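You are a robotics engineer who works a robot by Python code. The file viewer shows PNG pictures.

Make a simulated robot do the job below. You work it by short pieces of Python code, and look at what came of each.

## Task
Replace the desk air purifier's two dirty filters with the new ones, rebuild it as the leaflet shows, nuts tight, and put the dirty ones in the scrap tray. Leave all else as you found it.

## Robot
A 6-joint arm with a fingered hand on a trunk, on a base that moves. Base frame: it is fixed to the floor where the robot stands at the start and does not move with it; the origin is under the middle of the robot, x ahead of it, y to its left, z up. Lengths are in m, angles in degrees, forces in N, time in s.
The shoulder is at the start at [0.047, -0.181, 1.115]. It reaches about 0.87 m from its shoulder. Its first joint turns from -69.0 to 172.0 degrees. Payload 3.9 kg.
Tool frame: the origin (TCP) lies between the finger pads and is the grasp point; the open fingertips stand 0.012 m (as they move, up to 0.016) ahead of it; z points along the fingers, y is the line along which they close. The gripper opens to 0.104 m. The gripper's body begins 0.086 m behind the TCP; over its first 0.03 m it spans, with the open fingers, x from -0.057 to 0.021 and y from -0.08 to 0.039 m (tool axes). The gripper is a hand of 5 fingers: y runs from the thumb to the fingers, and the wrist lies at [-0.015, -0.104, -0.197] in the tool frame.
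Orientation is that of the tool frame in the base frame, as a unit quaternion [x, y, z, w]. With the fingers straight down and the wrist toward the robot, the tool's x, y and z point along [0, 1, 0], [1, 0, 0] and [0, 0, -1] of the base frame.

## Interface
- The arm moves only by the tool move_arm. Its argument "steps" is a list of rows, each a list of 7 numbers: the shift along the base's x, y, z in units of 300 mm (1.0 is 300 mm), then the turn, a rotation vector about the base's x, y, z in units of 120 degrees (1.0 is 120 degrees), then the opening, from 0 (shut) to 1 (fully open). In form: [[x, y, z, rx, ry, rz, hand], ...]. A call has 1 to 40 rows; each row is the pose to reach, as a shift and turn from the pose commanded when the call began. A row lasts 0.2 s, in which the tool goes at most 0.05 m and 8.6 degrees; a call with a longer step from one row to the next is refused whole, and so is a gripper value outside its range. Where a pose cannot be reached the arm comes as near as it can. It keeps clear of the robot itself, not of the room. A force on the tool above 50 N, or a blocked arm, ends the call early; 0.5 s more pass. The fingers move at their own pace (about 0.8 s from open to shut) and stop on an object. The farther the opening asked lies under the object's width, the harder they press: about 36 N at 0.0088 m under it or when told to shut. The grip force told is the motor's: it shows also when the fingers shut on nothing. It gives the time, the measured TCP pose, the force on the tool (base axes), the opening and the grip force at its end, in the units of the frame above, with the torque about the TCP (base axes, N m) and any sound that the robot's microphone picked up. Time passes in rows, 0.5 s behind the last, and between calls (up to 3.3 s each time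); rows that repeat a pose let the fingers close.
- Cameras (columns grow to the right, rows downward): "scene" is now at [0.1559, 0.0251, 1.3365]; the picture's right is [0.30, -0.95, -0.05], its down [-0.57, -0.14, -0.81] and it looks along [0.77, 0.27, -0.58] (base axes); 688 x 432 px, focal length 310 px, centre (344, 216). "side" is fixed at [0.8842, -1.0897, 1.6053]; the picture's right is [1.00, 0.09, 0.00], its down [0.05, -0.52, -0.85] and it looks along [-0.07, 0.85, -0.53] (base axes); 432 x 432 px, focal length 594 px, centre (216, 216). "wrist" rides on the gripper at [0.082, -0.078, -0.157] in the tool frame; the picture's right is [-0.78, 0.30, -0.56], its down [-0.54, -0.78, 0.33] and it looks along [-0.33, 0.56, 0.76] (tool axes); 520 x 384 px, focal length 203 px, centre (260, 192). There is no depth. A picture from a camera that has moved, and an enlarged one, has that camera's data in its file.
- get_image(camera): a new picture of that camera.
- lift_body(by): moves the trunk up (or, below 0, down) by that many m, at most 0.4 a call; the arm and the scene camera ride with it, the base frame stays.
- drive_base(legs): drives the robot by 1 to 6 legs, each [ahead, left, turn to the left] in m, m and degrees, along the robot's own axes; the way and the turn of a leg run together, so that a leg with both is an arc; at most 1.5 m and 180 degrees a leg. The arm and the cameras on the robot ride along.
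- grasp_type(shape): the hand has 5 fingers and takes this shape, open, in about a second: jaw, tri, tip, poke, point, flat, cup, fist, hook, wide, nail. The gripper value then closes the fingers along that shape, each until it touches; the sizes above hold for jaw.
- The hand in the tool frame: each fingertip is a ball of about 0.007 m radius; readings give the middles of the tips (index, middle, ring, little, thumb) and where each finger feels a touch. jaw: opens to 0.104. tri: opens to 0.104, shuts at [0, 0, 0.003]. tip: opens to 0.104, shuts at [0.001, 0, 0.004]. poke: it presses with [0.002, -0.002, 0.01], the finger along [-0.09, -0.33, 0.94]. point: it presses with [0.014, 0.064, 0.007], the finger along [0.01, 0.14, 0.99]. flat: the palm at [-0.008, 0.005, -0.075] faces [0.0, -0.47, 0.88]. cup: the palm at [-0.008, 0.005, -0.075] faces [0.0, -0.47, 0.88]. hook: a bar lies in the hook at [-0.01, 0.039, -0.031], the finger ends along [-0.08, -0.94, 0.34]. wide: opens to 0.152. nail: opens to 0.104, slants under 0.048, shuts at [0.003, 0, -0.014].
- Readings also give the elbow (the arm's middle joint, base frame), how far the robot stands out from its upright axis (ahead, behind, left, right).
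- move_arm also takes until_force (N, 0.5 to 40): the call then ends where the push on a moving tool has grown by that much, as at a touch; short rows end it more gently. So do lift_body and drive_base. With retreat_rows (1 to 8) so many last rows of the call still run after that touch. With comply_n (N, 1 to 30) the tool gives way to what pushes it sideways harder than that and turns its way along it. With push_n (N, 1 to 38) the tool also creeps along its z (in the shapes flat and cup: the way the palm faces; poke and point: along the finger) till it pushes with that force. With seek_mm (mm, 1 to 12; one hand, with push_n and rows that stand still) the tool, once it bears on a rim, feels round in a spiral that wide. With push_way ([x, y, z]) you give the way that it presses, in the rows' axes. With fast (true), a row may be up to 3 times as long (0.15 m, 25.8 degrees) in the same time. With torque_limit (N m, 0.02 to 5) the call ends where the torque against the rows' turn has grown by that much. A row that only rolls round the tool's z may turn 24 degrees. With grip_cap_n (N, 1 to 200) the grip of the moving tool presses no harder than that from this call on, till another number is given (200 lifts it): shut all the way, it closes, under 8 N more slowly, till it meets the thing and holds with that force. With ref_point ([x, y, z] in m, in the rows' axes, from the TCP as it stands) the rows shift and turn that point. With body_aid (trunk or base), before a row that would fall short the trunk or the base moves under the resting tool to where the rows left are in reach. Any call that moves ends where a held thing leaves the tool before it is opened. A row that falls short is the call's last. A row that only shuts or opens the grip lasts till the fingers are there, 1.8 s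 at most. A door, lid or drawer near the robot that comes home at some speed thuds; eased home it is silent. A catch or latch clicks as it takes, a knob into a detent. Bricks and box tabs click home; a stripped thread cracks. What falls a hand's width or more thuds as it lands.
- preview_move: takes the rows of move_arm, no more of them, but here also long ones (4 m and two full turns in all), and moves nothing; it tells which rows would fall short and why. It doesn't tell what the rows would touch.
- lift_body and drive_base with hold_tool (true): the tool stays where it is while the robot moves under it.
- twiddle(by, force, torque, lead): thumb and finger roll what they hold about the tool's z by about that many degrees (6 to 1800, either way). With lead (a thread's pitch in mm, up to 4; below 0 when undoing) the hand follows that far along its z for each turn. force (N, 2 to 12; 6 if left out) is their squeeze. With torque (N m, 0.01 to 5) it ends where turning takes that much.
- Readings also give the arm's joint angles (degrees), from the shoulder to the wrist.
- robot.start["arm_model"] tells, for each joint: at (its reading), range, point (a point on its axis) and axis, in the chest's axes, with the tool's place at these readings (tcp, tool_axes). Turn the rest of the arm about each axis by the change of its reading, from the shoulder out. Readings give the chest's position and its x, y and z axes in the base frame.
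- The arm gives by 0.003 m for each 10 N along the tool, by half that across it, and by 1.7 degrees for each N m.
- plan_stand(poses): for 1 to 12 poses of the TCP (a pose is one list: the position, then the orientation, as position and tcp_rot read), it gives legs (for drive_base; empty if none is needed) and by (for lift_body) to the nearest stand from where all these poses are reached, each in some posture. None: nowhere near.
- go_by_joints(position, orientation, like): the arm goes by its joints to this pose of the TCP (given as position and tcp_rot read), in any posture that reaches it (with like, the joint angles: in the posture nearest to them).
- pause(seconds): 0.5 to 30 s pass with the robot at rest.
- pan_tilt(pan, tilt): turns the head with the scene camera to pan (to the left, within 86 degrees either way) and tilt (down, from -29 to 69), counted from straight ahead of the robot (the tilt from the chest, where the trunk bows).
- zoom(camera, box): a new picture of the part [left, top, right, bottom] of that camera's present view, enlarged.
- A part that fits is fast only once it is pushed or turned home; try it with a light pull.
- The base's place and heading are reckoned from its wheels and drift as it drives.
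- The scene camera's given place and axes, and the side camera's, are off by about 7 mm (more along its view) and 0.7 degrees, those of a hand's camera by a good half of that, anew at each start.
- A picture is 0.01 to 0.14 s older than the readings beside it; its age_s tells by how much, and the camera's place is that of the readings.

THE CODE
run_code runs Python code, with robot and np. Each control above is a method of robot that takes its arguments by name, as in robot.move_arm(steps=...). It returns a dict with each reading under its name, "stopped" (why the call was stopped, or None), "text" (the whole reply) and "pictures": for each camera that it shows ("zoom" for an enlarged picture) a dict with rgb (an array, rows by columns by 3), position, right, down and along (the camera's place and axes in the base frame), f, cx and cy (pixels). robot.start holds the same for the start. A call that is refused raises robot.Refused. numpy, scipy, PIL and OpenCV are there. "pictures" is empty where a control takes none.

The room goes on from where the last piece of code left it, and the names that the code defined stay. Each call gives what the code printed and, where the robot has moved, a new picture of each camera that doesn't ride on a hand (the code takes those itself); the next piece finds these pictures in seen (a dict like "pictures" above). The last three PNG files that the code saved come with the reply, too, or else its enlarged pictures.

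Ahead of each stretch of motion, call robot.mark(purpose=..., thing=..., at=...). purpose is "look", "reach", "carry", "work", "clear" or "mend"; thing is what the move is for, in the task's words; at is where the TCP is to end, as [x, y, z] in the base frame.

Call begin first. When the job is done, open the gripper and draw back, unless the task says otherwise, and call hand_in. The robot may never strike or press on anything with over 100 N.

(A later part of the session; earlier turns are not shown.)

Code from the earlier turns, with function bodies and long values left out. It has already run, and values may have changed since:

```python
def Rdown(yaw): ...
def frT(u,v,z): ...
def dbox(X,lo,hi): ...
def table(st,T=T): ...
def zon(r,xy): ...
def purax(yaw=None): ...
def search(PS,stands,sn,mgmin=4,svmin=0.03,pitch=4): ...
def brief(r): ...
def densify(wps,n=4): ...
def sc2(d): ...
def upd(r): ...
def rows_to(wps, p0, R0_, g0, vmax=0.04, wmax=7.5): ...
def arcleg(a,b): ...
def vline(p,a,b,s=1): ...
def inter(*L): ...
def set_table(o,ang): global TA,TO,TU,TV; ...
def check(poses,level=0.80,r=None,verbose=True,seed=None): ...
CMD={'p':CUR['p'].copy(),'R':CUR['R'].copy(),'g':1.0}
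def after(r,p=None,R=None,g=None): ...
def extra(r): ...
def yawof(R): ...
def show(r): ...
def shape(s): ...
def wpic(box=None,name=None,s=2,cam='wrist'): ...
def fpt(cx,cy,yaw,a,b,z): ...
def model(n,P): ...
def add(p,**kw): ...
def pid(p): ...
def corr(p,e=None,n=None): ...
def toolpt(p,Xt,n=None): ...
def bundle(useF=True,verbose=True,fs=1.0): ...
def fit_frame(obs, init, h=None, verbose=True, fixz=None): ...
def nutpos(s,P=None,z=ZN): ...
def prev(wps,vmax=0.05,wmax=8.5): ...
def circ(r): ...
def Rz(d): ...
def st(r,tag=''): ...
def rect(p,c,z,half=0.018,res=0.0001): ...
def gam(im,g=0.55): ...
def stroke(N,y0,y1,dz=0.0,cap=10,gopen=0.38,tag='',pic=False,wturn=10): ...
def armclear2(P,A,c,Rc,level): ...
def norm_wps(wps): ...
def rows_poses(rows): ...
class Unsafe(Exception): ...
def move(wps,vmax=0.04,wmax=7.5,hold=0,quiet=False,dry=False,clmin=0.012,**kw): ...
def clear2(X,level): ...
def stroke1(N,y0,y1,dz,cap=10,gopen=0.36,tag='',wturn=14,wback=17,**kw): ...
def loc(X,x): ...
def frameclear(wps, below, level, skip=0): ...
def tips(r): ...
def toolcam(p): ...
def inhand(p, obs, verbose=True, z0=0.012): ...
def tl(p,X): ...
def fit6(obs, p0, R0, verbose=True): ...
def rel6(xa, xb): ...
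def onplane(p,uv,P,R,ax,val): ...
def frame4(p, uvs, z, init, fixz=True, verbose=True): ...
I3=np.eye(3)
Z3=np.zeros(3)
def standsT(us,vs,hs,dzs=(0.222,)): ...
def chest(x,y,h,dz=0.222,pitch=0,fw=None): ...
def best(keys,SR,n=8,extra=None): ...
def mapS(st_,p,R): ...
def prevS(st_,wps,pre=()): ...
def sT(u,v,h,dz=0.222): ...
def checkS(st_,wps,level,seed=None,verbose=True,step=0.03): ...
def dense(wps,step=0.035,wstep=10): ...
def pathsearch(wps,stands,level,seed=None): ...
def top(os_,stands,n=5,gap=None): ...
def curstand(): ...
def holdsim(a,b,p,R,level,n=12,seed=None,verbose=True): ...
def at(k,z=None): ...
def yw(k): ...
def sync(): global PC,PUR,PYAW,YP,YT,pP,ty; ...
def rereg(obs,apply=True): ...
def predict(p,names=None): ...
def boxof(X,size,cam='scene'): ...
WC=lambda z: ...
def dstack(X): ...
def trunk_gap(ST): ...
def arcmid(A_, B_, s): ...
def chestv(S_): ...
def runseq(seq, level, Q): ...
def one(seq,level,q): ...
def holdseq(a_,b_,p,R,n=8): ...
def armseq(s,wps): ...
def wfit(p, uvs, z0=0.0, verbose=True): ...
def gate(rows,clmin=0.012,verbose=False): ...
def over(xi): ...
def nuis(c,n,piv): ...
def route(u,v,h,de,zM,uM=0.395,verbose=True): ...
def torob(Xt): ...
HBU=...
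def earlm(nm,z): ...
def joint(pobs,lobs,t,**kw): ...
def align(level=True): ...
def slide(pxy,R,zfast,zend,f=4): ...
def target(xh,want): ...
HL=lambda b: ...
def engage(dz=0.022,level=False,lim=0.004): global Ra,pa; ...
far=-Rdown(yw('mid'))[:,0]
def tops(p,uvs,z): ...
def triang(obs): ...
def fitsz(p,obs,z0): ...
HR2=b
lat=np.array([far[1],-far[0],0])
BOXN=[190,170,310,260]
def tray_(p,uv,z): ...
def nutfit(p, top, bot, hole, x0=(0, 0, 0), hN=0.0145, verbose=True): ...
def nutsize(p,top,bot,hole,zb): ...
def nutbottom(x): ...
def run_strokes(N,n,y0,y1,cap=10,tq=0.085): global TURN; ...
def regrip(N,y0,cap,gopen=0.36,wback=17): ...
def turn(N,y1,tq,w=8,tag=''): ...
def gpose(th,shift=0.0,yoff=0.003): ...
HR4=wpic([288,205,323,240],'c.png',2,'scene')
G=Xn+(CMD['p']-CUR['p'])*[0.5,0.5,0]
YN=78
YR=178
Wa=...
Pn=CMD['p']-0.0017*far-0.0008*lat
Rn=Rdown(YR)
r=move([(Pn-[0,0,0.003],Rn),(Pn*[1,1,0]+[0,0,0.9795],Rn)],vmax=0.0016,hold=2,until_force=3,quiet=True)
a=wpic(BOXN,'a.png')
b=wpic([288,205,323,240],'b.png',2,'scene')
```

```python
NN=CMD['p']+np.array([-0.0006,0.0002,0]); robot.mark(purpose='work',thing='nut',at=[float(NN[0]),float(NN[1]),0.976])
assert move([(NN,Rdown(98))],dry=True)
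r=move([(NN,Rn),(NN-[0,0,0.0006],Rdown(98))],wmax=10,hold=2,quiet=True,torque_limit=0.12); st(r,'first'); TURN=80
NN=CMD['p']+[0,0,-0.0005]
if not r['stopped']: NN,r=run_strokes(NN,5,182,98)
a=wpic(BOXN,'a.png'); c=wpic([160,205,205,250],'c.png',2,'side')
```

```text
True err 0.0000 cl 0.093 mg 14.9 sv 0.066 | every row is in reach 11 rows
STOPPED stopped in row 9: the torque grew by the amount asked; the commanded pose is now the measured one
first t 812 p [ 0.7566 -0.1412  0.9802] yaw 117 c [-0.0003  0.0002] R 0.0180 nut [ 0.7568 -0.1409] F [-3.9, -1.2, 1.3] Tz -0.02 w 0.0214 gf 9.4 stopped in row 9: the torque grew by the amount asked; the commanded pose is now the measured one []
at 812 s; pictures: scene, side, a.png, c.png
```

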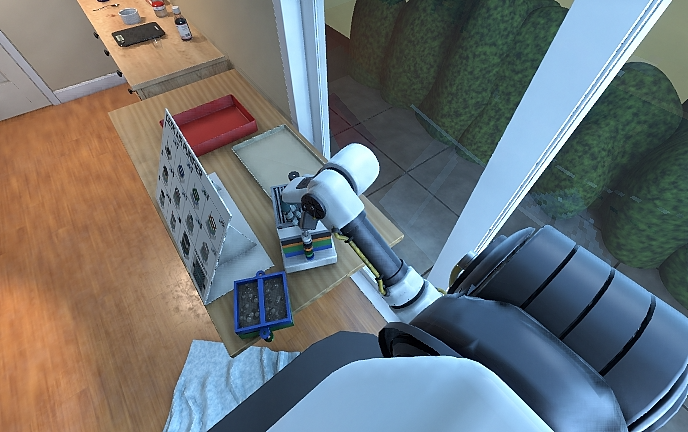

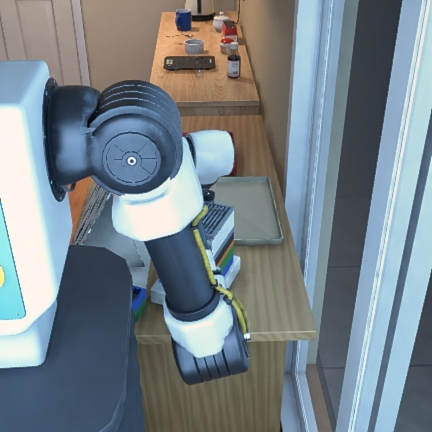

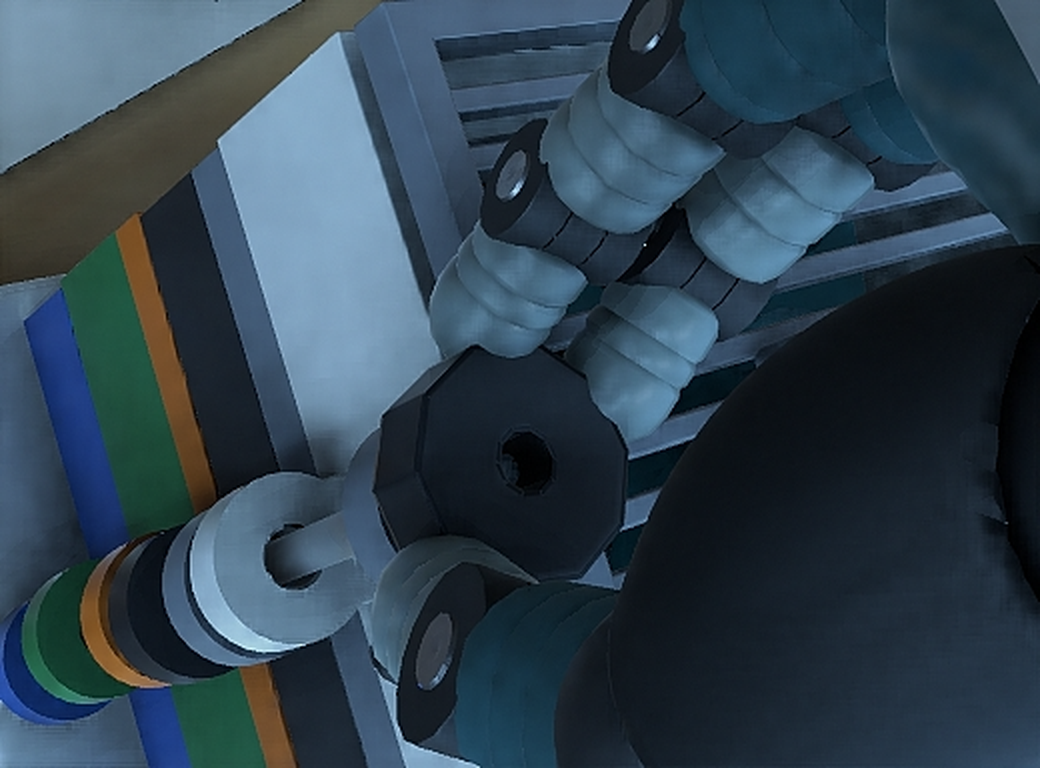

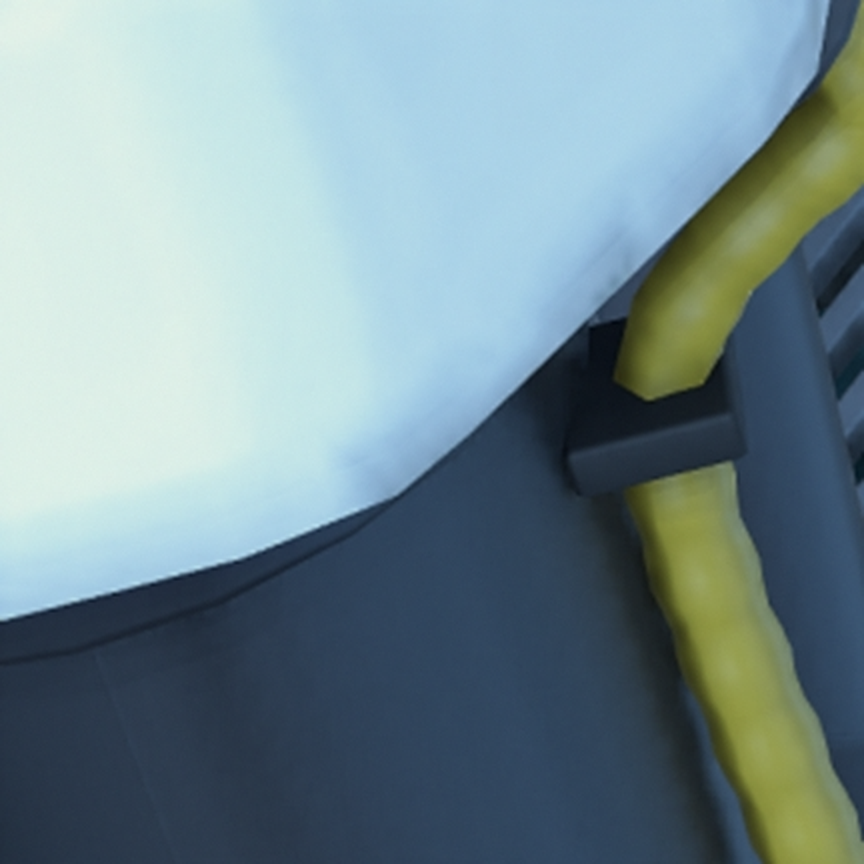

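```python
TURN=61; NN=CMD['p']+np.array([-0.0009,-0.0003,-0.0005])
NN,r=run_strokes(NN,5,182,98)
a=wpic(BOXN,'a.png'); b=wpic(HBU,'b.png',2,'scene')
```

```text
145 t 817 p [ 0.7552 -0.1423  0.9805] yaw 98 c [-0.0012 -0.0007] R 0.0181 nut [ 0.7565 -0.1429] F [0.51, 3.18, 0.15] Tz 0.02 w 0.0203 gf 10.2  []
 229 t 822 p [ 0.7557 -0.1421  0.98  ] yaw 98 c [-0.0014 -0.0009] R 0.0183 nut [ 0.7572 -0.1428] F [0.39, 3.44, 0.43] Tz 0.01 w 0.0172 gf 10.1  []
 313 t 827 p [ 0.7565 -0.1412  0.9797] yaw 98 c [-0.0009  0.0001] R 0.0182 nut [ 0.7574 -0.1409] F [1.63, 2.66, -0.08] Tz 0.04 w 0.0169 gf 10.7  []
 397 t 832 p [ 0.7556 -0.1416  0.9794] yaw 98 c [-0.0012 -0.0007] R 0.0184 nut [ 0.7569 -0.1421] F [1.74, 2.17, 0.32] Tz 0.03 w 0.0199 gf 9.9  []
 481 t 837 p [ 0.7555 -0.1413  0.9793] yaw 98 c [-0.0014 -0.0015] R 0.0187 nut [ 0.7571 -0.1426] F [-0.15, 4.1, -0.01] Tz 0.05 w 0.0186 gf 9.7  []
at 837 s; pictures: scene, side, a.png, b.png
```

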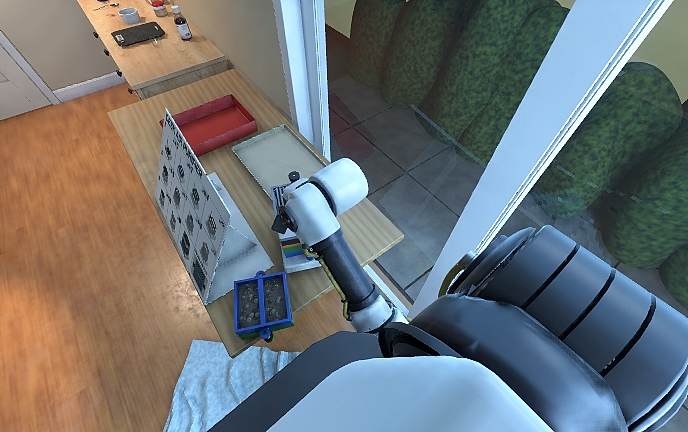

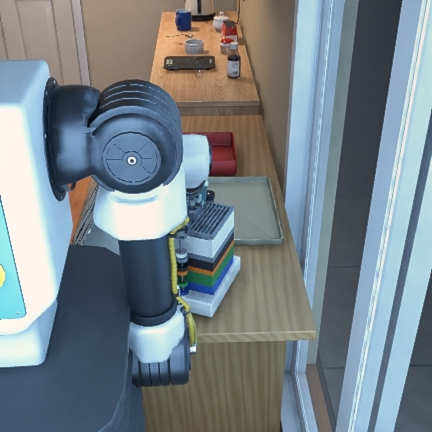

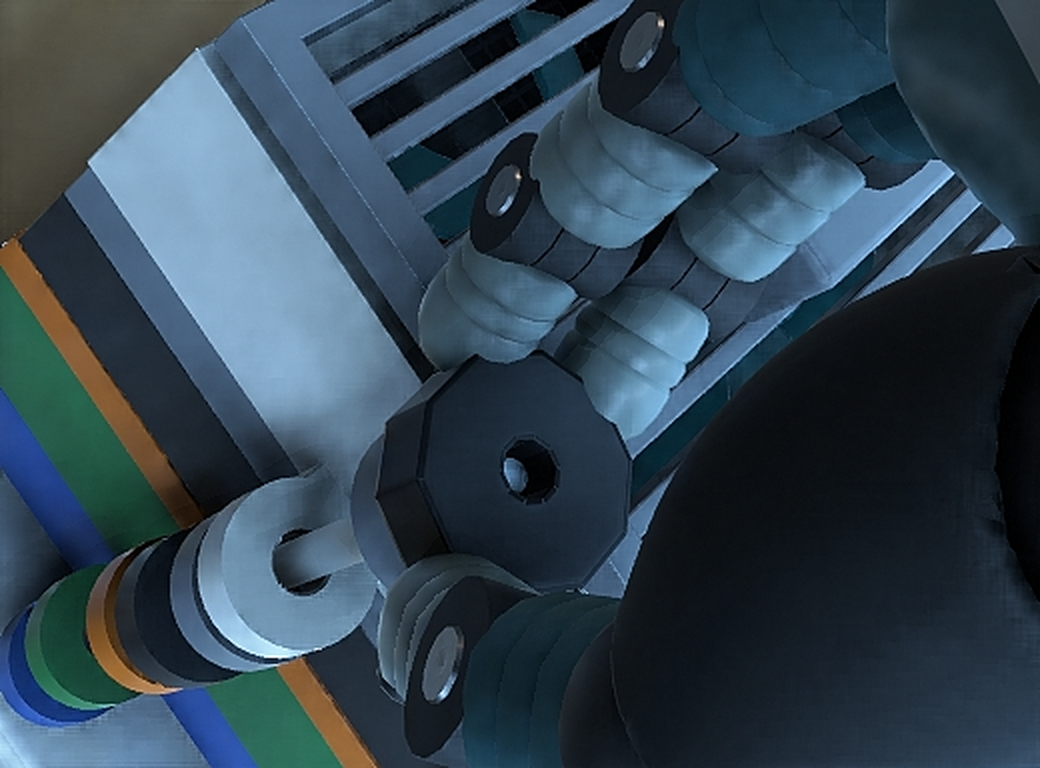

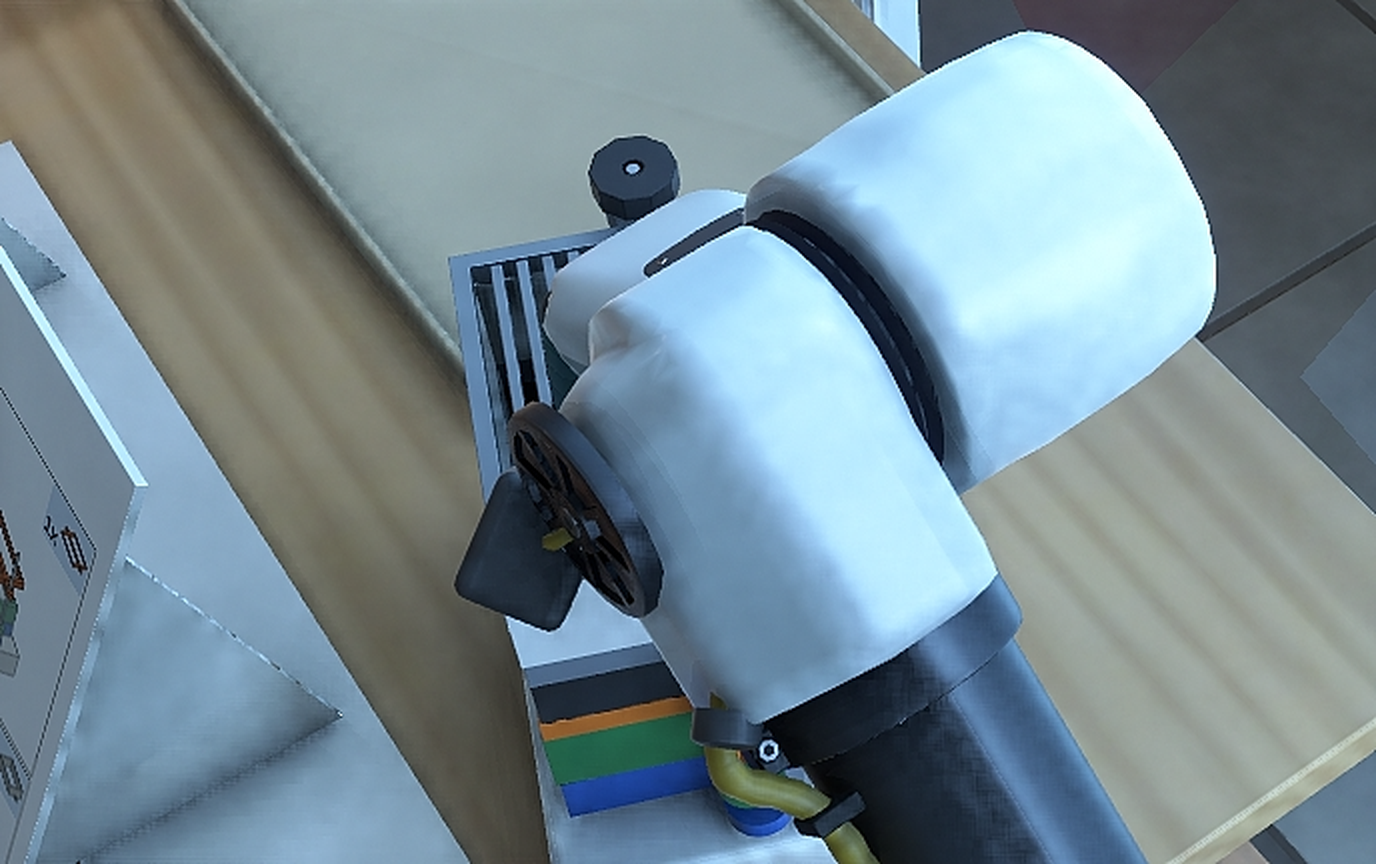

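```python
NN=NN+np.array([0.0003,0.0006,-0.0006])
NN,r=run_strokes(NN,10,182,98)
a=wpic(BOXN,'a.png'); c=wpic([235,210,265,240],'c.png',2)
```

```text
565 t 842 p [ 0.7566 -0.141   0.9787] yaw 98 c [-0.0009 -0.0006] R 0.0188 nut [ 0.7575 -0.1415] F [2.33, 2.62, 0.1] Tz 0.03 w 0.0193 gf 10.1  []
 649 t 848 p [ 0.7571 -0.1411  0.9785] yaw 98 c [-0.0006 -0.0003] R 0.0187 nut [ 0.7577 -0.1413] F [1.9, 1.55, 0.02] Tz 0.03 w 0.0193 gf 9.0  []
 733 t 853 p [ 0.7577 -0.1405  0.9785] yaw 98 c [-0.0003 -0.0011] R 0.0186 nut [ 0.7582 -0.1415] F [3.14, 3.15, -0.06] Tz 0.03 w 0.0193 gf 9.7  []
 817 t 858 p [ 0.7568 -0.1416  0.9784] yaw 98 c [-0.0016 -0.0016] R 0.0185 nut [ 0.7586 -0.143 ] F [1.27, 3.57, 0.51] Tz 0.01 w 0.0187 gf 10.2  []
 901 t 864 p [ 0.7568 -0.1418  0.9785] yaw 98 c [-0.001  -0.0002] R 0.0182 nut [ 0.7578 -0.1419] F [1.72, 2.15, 0.06] Tz -0.01 w 0.019 gf 9.8  []
 985 t 869 p [ 0.7564 -0.1417  0.9778] yaw 98 c [-0.0009 -0.0002] R 0.0182 nut [ 0.7573 -0.1418] F [1.38, 2.38, -0.13] Tz 0.0 w 0.0169 gf 9.9  []
1069 t 874 p [ 0.7576 -0.1405  0.977 ] yaw 98 c [-0.0002 -0.0004] R 0.0180 nut [ 0.7579 -0.1409] F [2.62, 2.43, 0.41] Tz -0.01 w 0.0169 gf 9.6  []
1153 t 879 p [ 0.7556 -0.1409  0.9754] yaw 98 c [-0.002  -0.0003] R 0.0181 nut [ 0.7577 -0.141 ] F [0.38, 2.65, 0.41] Tz 0.0 w 0.0184 gf 10.3  []
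1237 t 884 p [ 0.7557 -0.141   0.9751] yaw 98 c [-0.0017 -0.    ] R 0.0185 nut [ 0.7574 -0.1408] F [1.97, 2.21, -0.33] Tz 0.02 w 0.0201 gf 9.4  []
1321 t 889 p [ 0.7559 -0.1412  0.9751] yaw 98 c [-0.0009 -0.0005] R 0.0185 nut [ 0.7568 -0.1416] F [2.53, 2.07, -0.13] Tz 0.03 w 0.0198 gf 10.5  []
at 889 s; pictures: scene, side, a.png, c.png
```

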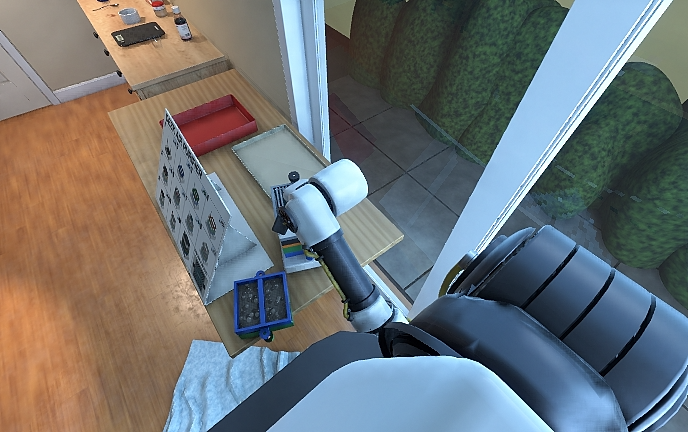

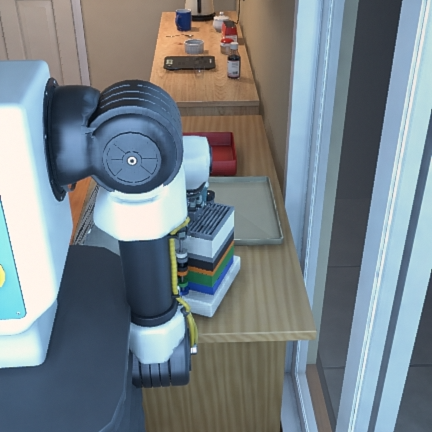

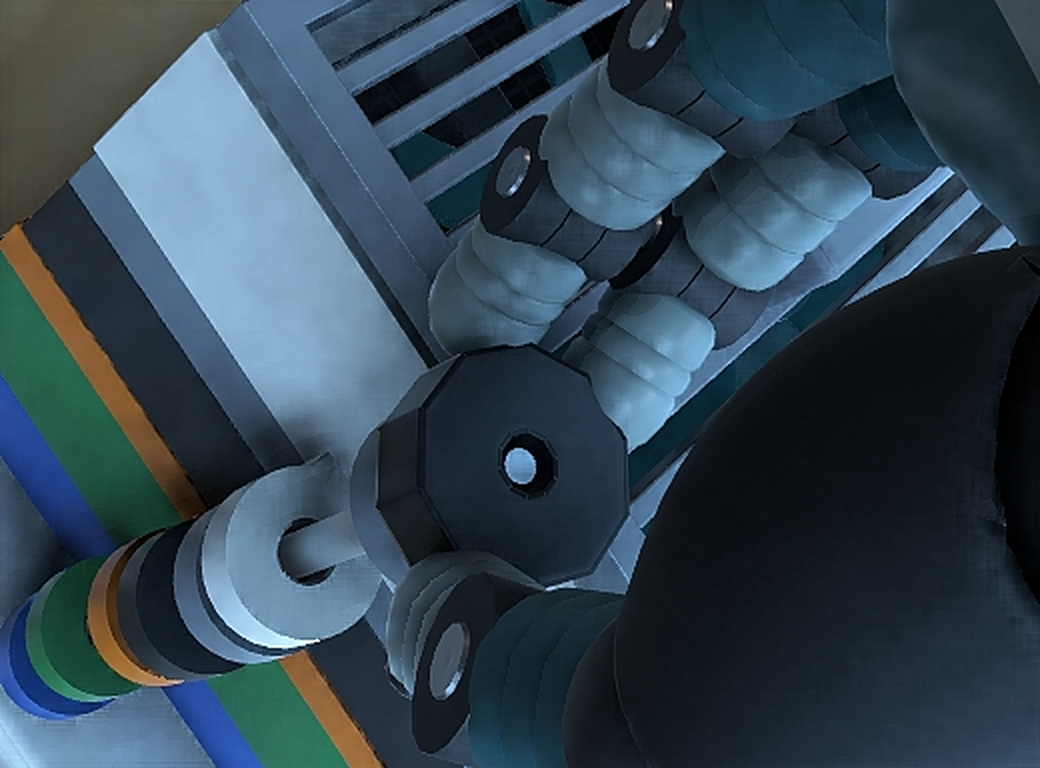

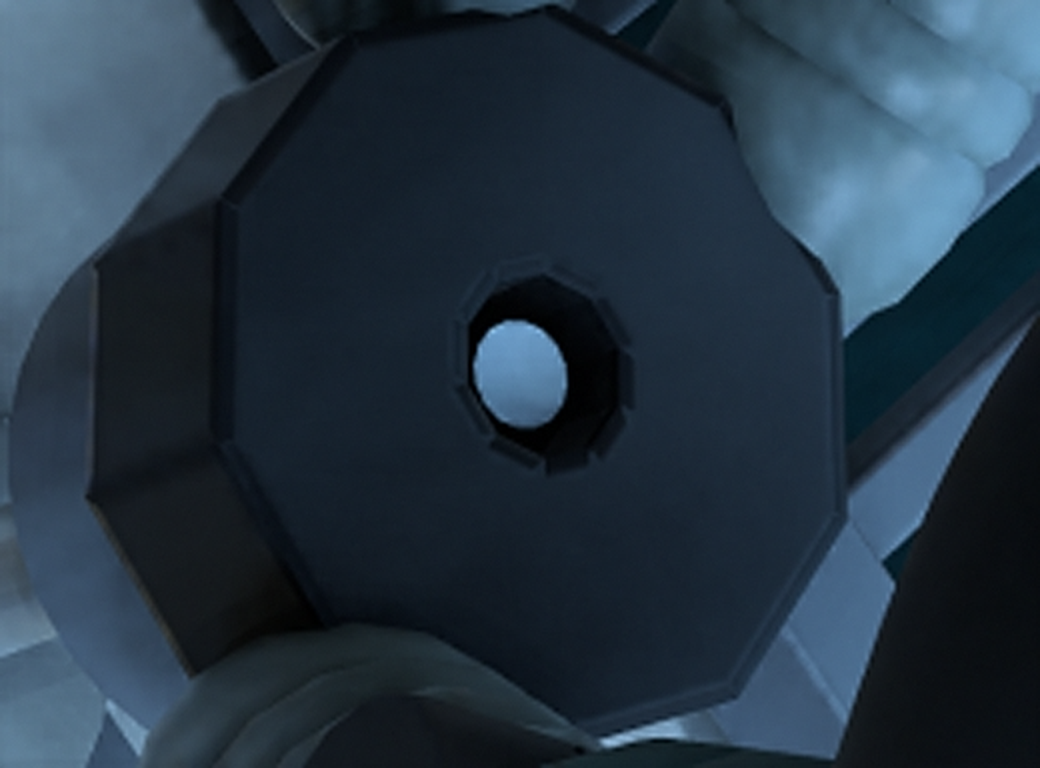

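```python
NN=CMD['p']+np.array([0.0004,0.0003,0.0005])
for i in range(6):
    r=stroke1(NN,182,98,-0.0002,cap=14,tag='%4d'%(TURN+84)); TURN+=84; NN=NN+[0,0,-0.0001]
    F=np.array(r.get('mean force',r['contact_force']))
    if r['stopped'] or abs(r['wrist_torque'][2])>0.075 or np.linalg.norm(F[:2])>5: break
a=wpic(BOXN,'a.png'); c=wpic([235,210,265,240],'c.png',2); b=wpic([160,190,250,280],'b.png',2,'side')
```

```text
1405 t 894 p [ 0.758  -0.1414  0.9771] yaw 98 c [-0.0003 -0.0003] R 0.0180 nut [ 0.7583 -0.1417] F [2.87, 1.34, 0.06] Tz 0.02 w 0.0196 gf 14.5  []
1489 t 899 p [ 0.7577 -0.1408  0.9763] yaw 98 c [ 0.0004 -0.0011] R 0.0183 nut [ 0.7575 -0.1419] F [2.77, 1.94, 0.23] Tz 0.06 w 0.0195 gf 14.1  []
1573 t 904 p [ 0.7572 -0.1418  0.9771] yaw 98 c [-0.0007 -0.0003] R 0.0182 nut [ 0.758 -0.142] F [0.5, 2.67, 0.1] Tz 0.05 w 0.0196 gf 14.4  []
1657 t 909 p [ 0.7576 -0.1416  0.9771] yaw 98 c [ 0.0003 -0.0003] R 0.0182 nut [ 0.7574 -0.142 ] F [2.96, 1.87, 0.13] Tz 0.06 w 0.0194 gf 13.9  []
1741 t 914 p [ 0.7574 -0.1401  0.9758] yaw 98 c [-0.0006 -0.0005] R 0.0179 nut [ 0.758  -0.1405] F [1.81, 2.16, 0.11] Tz 0.07 w 0.0187 gf 13.9  []
1825 t 919 p [ 0.7558 -0.1417  0.9756] yaw 98 c [-0.0036 -0.0009] R 0.0185 nut [ 0.7595 -0.1421] F [-0.76, 1.11, -0.24] Tz 0.17 w 0.0168 gf 14.2  []
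at 919 s; pictures: scene, side, a.png, c.png, b.png
```

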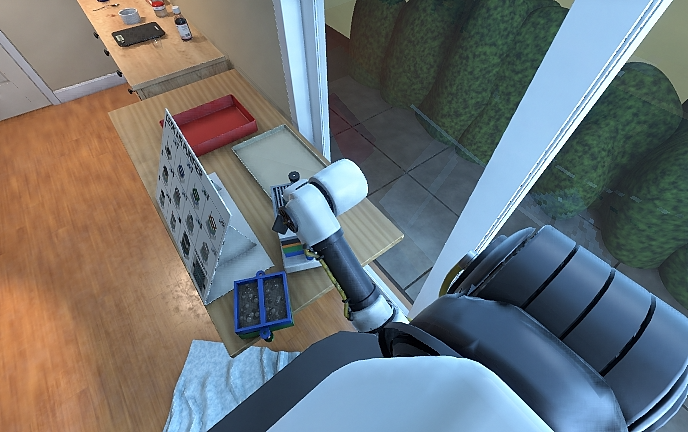

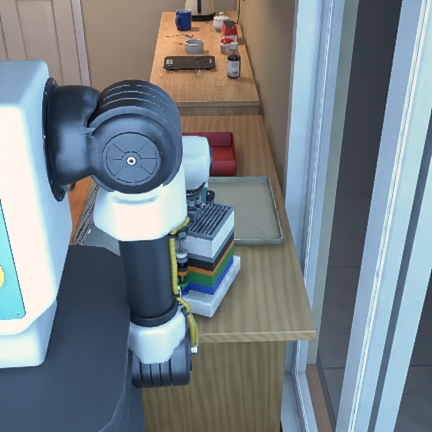

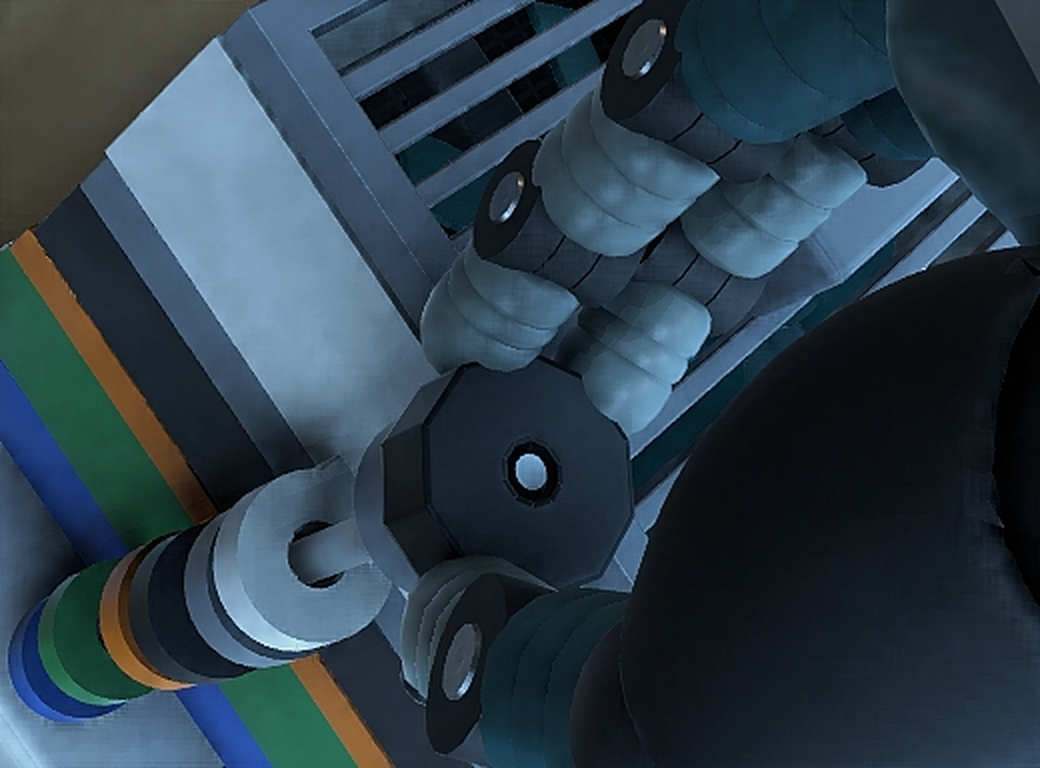

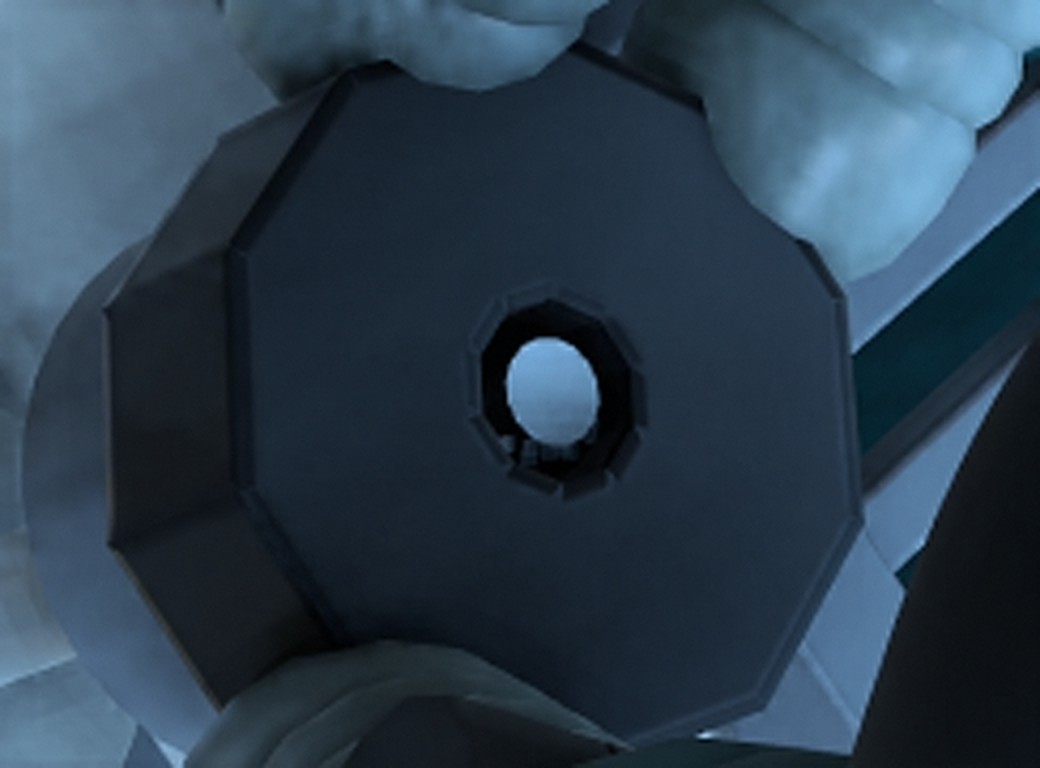

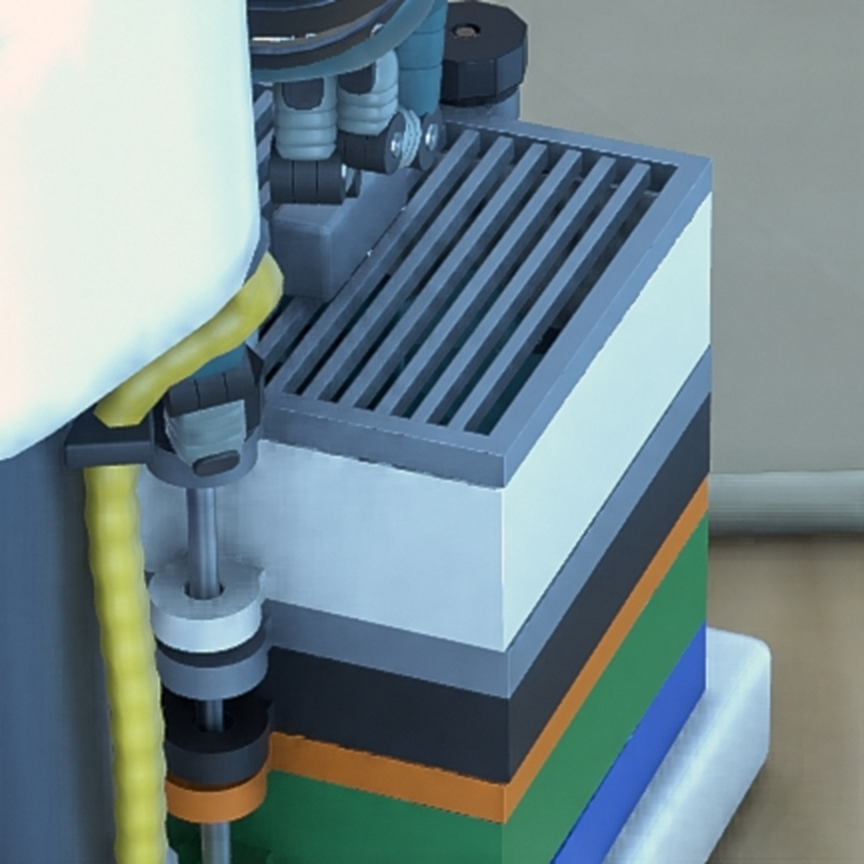

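```python
NN=CMD['p']+np.array([0.0003,0.0,0.0001])
r=regrip(NN,160,30); st(r,'grip')
s0=wpic([235,210,265,240],'a.png',2)
r=move([(NN,Rdown(112))],wmax=3,hold=2,quiet=True,torque_limit=0.30); st(r,'tighten'); print(extra(r))
s1=wpic([235,210,265,240],'c.png',2); b=wpic(HBU,'b.png',2,'scene')
```

```text
grip t 922 p [ 0.7561 -0.1416  0.9767] yaw 160 c [ 0.0004 -0.0009] R 0.0182 nut [ 0.7569 -0.1423] F [-0.69, 0.06, 0.04] Tz 0.0 w 0.0204 gf 22.2  []
tighten t 926 p [ 0.7597 -0.1403  0.9765] yaw 111 c [ 0.0044 -0.0017] R 0.0175 nut [ 0.7562 -0.1435] F [7.04, 3.93, -0.14] Tz -0.09 w 0.0143 gf 29.9  []
['mean force: [7.04, 3.93, -0.14]', 'fingertips: [[0.0086, 0.0153, 0.0045], [-0.0056, 0.0127, 0.0032], [-0.0253, -0.0035, -0.0662], [-0.0369, -0.0051, -0.0711], [0.0012, -0.0189, 0.0027]]', 'touch: [[0.0093, 0.0108, 0.0038], [-0.0021, 0.009, 0.0092], -, -, [0.0012, -0.0146, 0.0031]]', "joints allow a turn about the tool's z of: [10.0, -80.0]"]
at 926 s; pictures: scene, side, a.png, c.png, b.png
```

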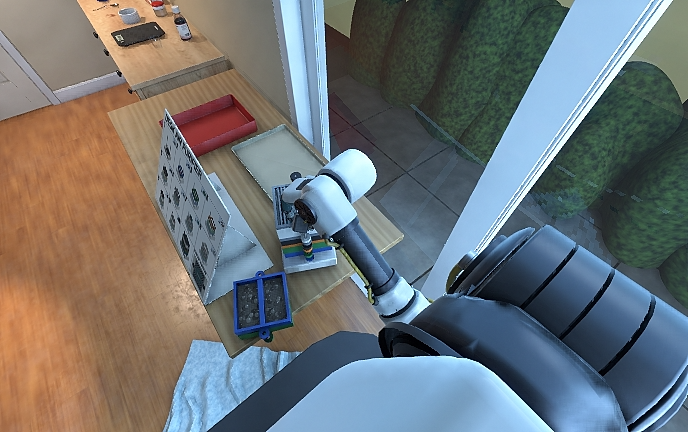

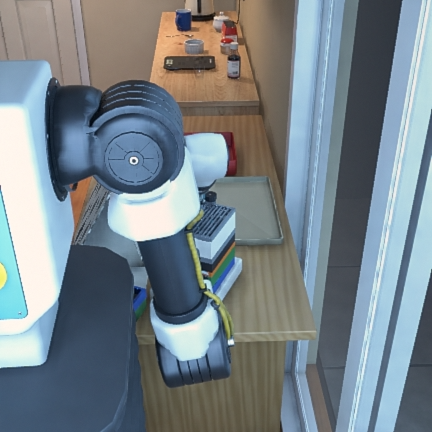

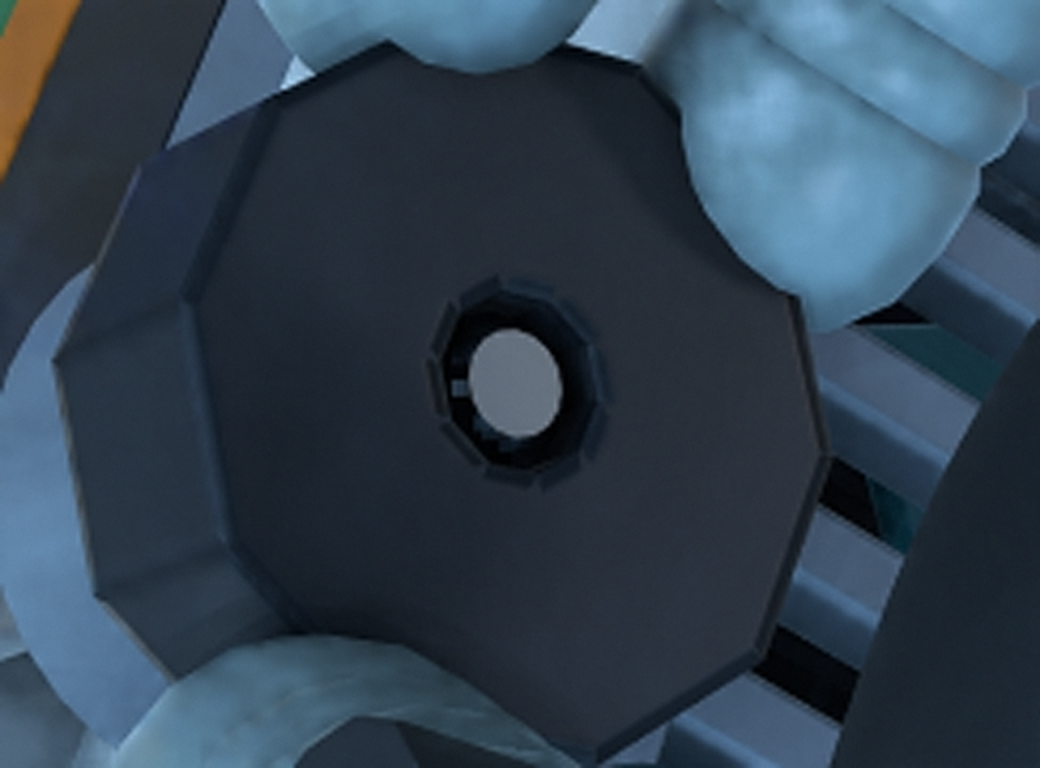

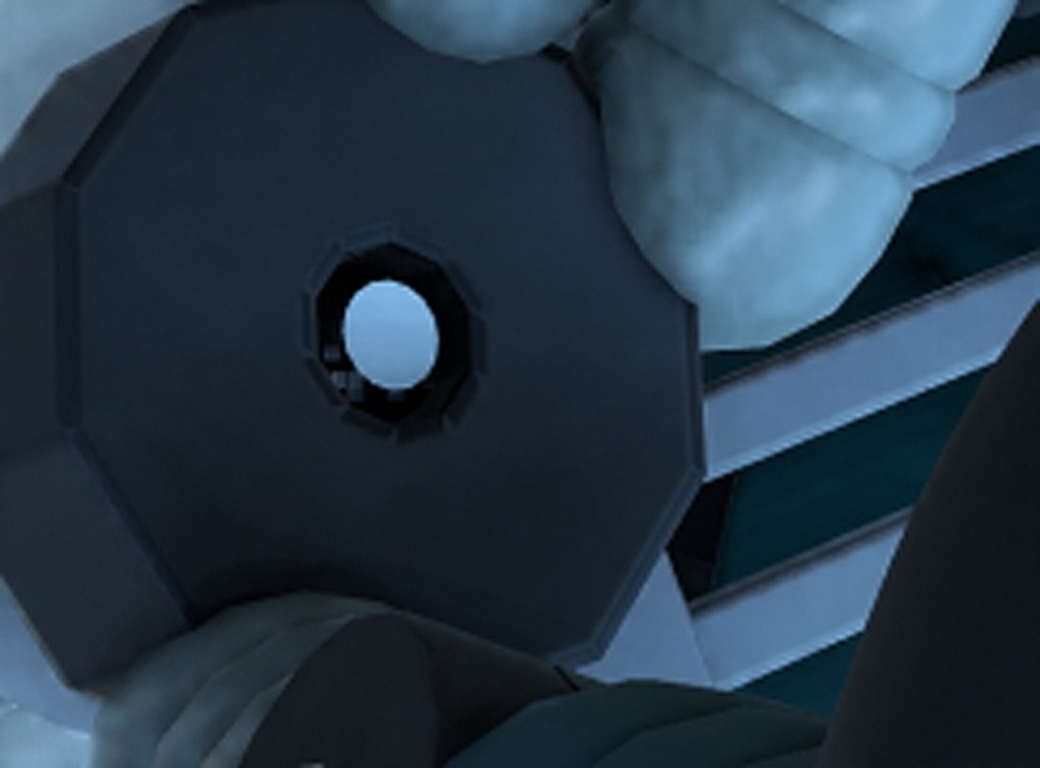

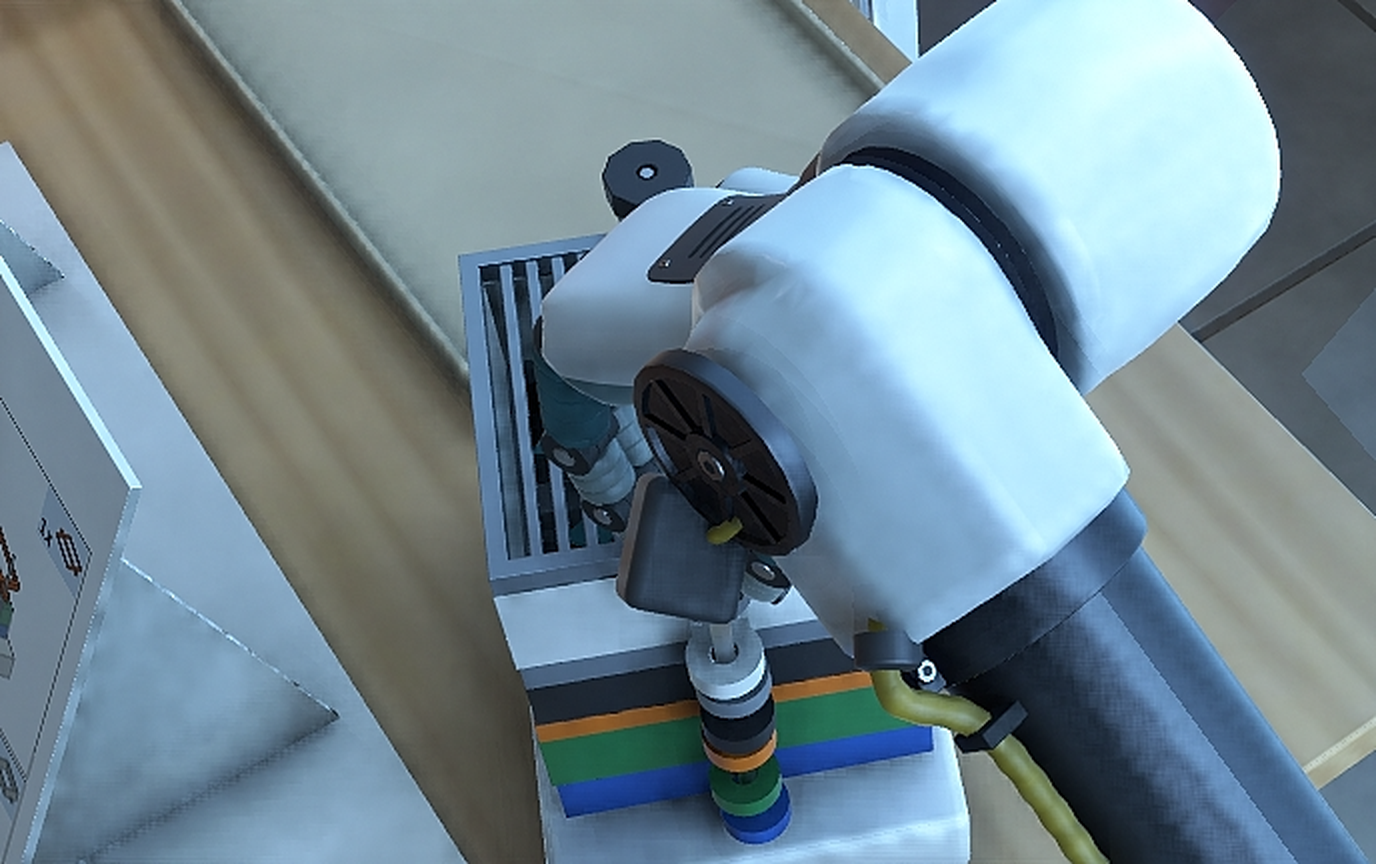

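```python
p0=CMD['p'].copy(); Rr=CMD['R'].copy()
fn=onplane(b,(647,173),Z3,I3,2,0.9755); print(fn)
NF=np.array([0.8063,-0.0040,0])+ (fn-onplane(HR2,(627,170),Z3,I3,2,0.9755))*[1,1,0]; NF[2]=0.9747; print(NF)
robot.mark(purpose='clear',thing='nut',at=[float(p0[0]),float(p0[1]),1.004])
r=move([(p0,Rr,0.38),(p0,Rr,0.38),(p0+[0,0,0.03],Rdown(118),0.38)],quiet=True)
robot.mark(purpose='reach',thing='nut',at=[float(v) for v in NF])
r=move([((p0+NF)/2*[1,1,0]+[0,0,1.008],Rdown(140),0.4),(NF+[0,0,0.024],Rdown(160),0.42)],hold=1); 
a=wpic(BOXN,'a.png'); b=wpic(HBU,'b.png',2,'scene'); c=wpic([140,180,250,320],'c.png',2,'side')
```

```text
[ 0.8109 -0.0095  0.9755]
[ 0.8106 -0.0082  0.9747]
t 932.3 p [ 0.81   -0.0082  0.9989] yaw 159.8 z-axis [-0.004  0.002 -1.   ] F [0.3, -0.4, -0.3] T [-0.01, -0.01, -0.01] w 0.0436 gf 0.1 q [32.9, 24.5, 0.0, 85.3, 57.3, -99.5, -54.6]
    fingertips: [[0.0096, 0.0279, 0.0042], [-0.0083, 0.0291, 0.0038], [-0.0244, -0.0064, -0.0553], [-0.0358, -0.0086, -0.0619], [-0.0001, -0.0303, 0.0034]]
    joints allow a turn about the tool's z of: [170.0, -30.0]
at 932 s; pictures: scene, side, a.png, b.png, c.png
```

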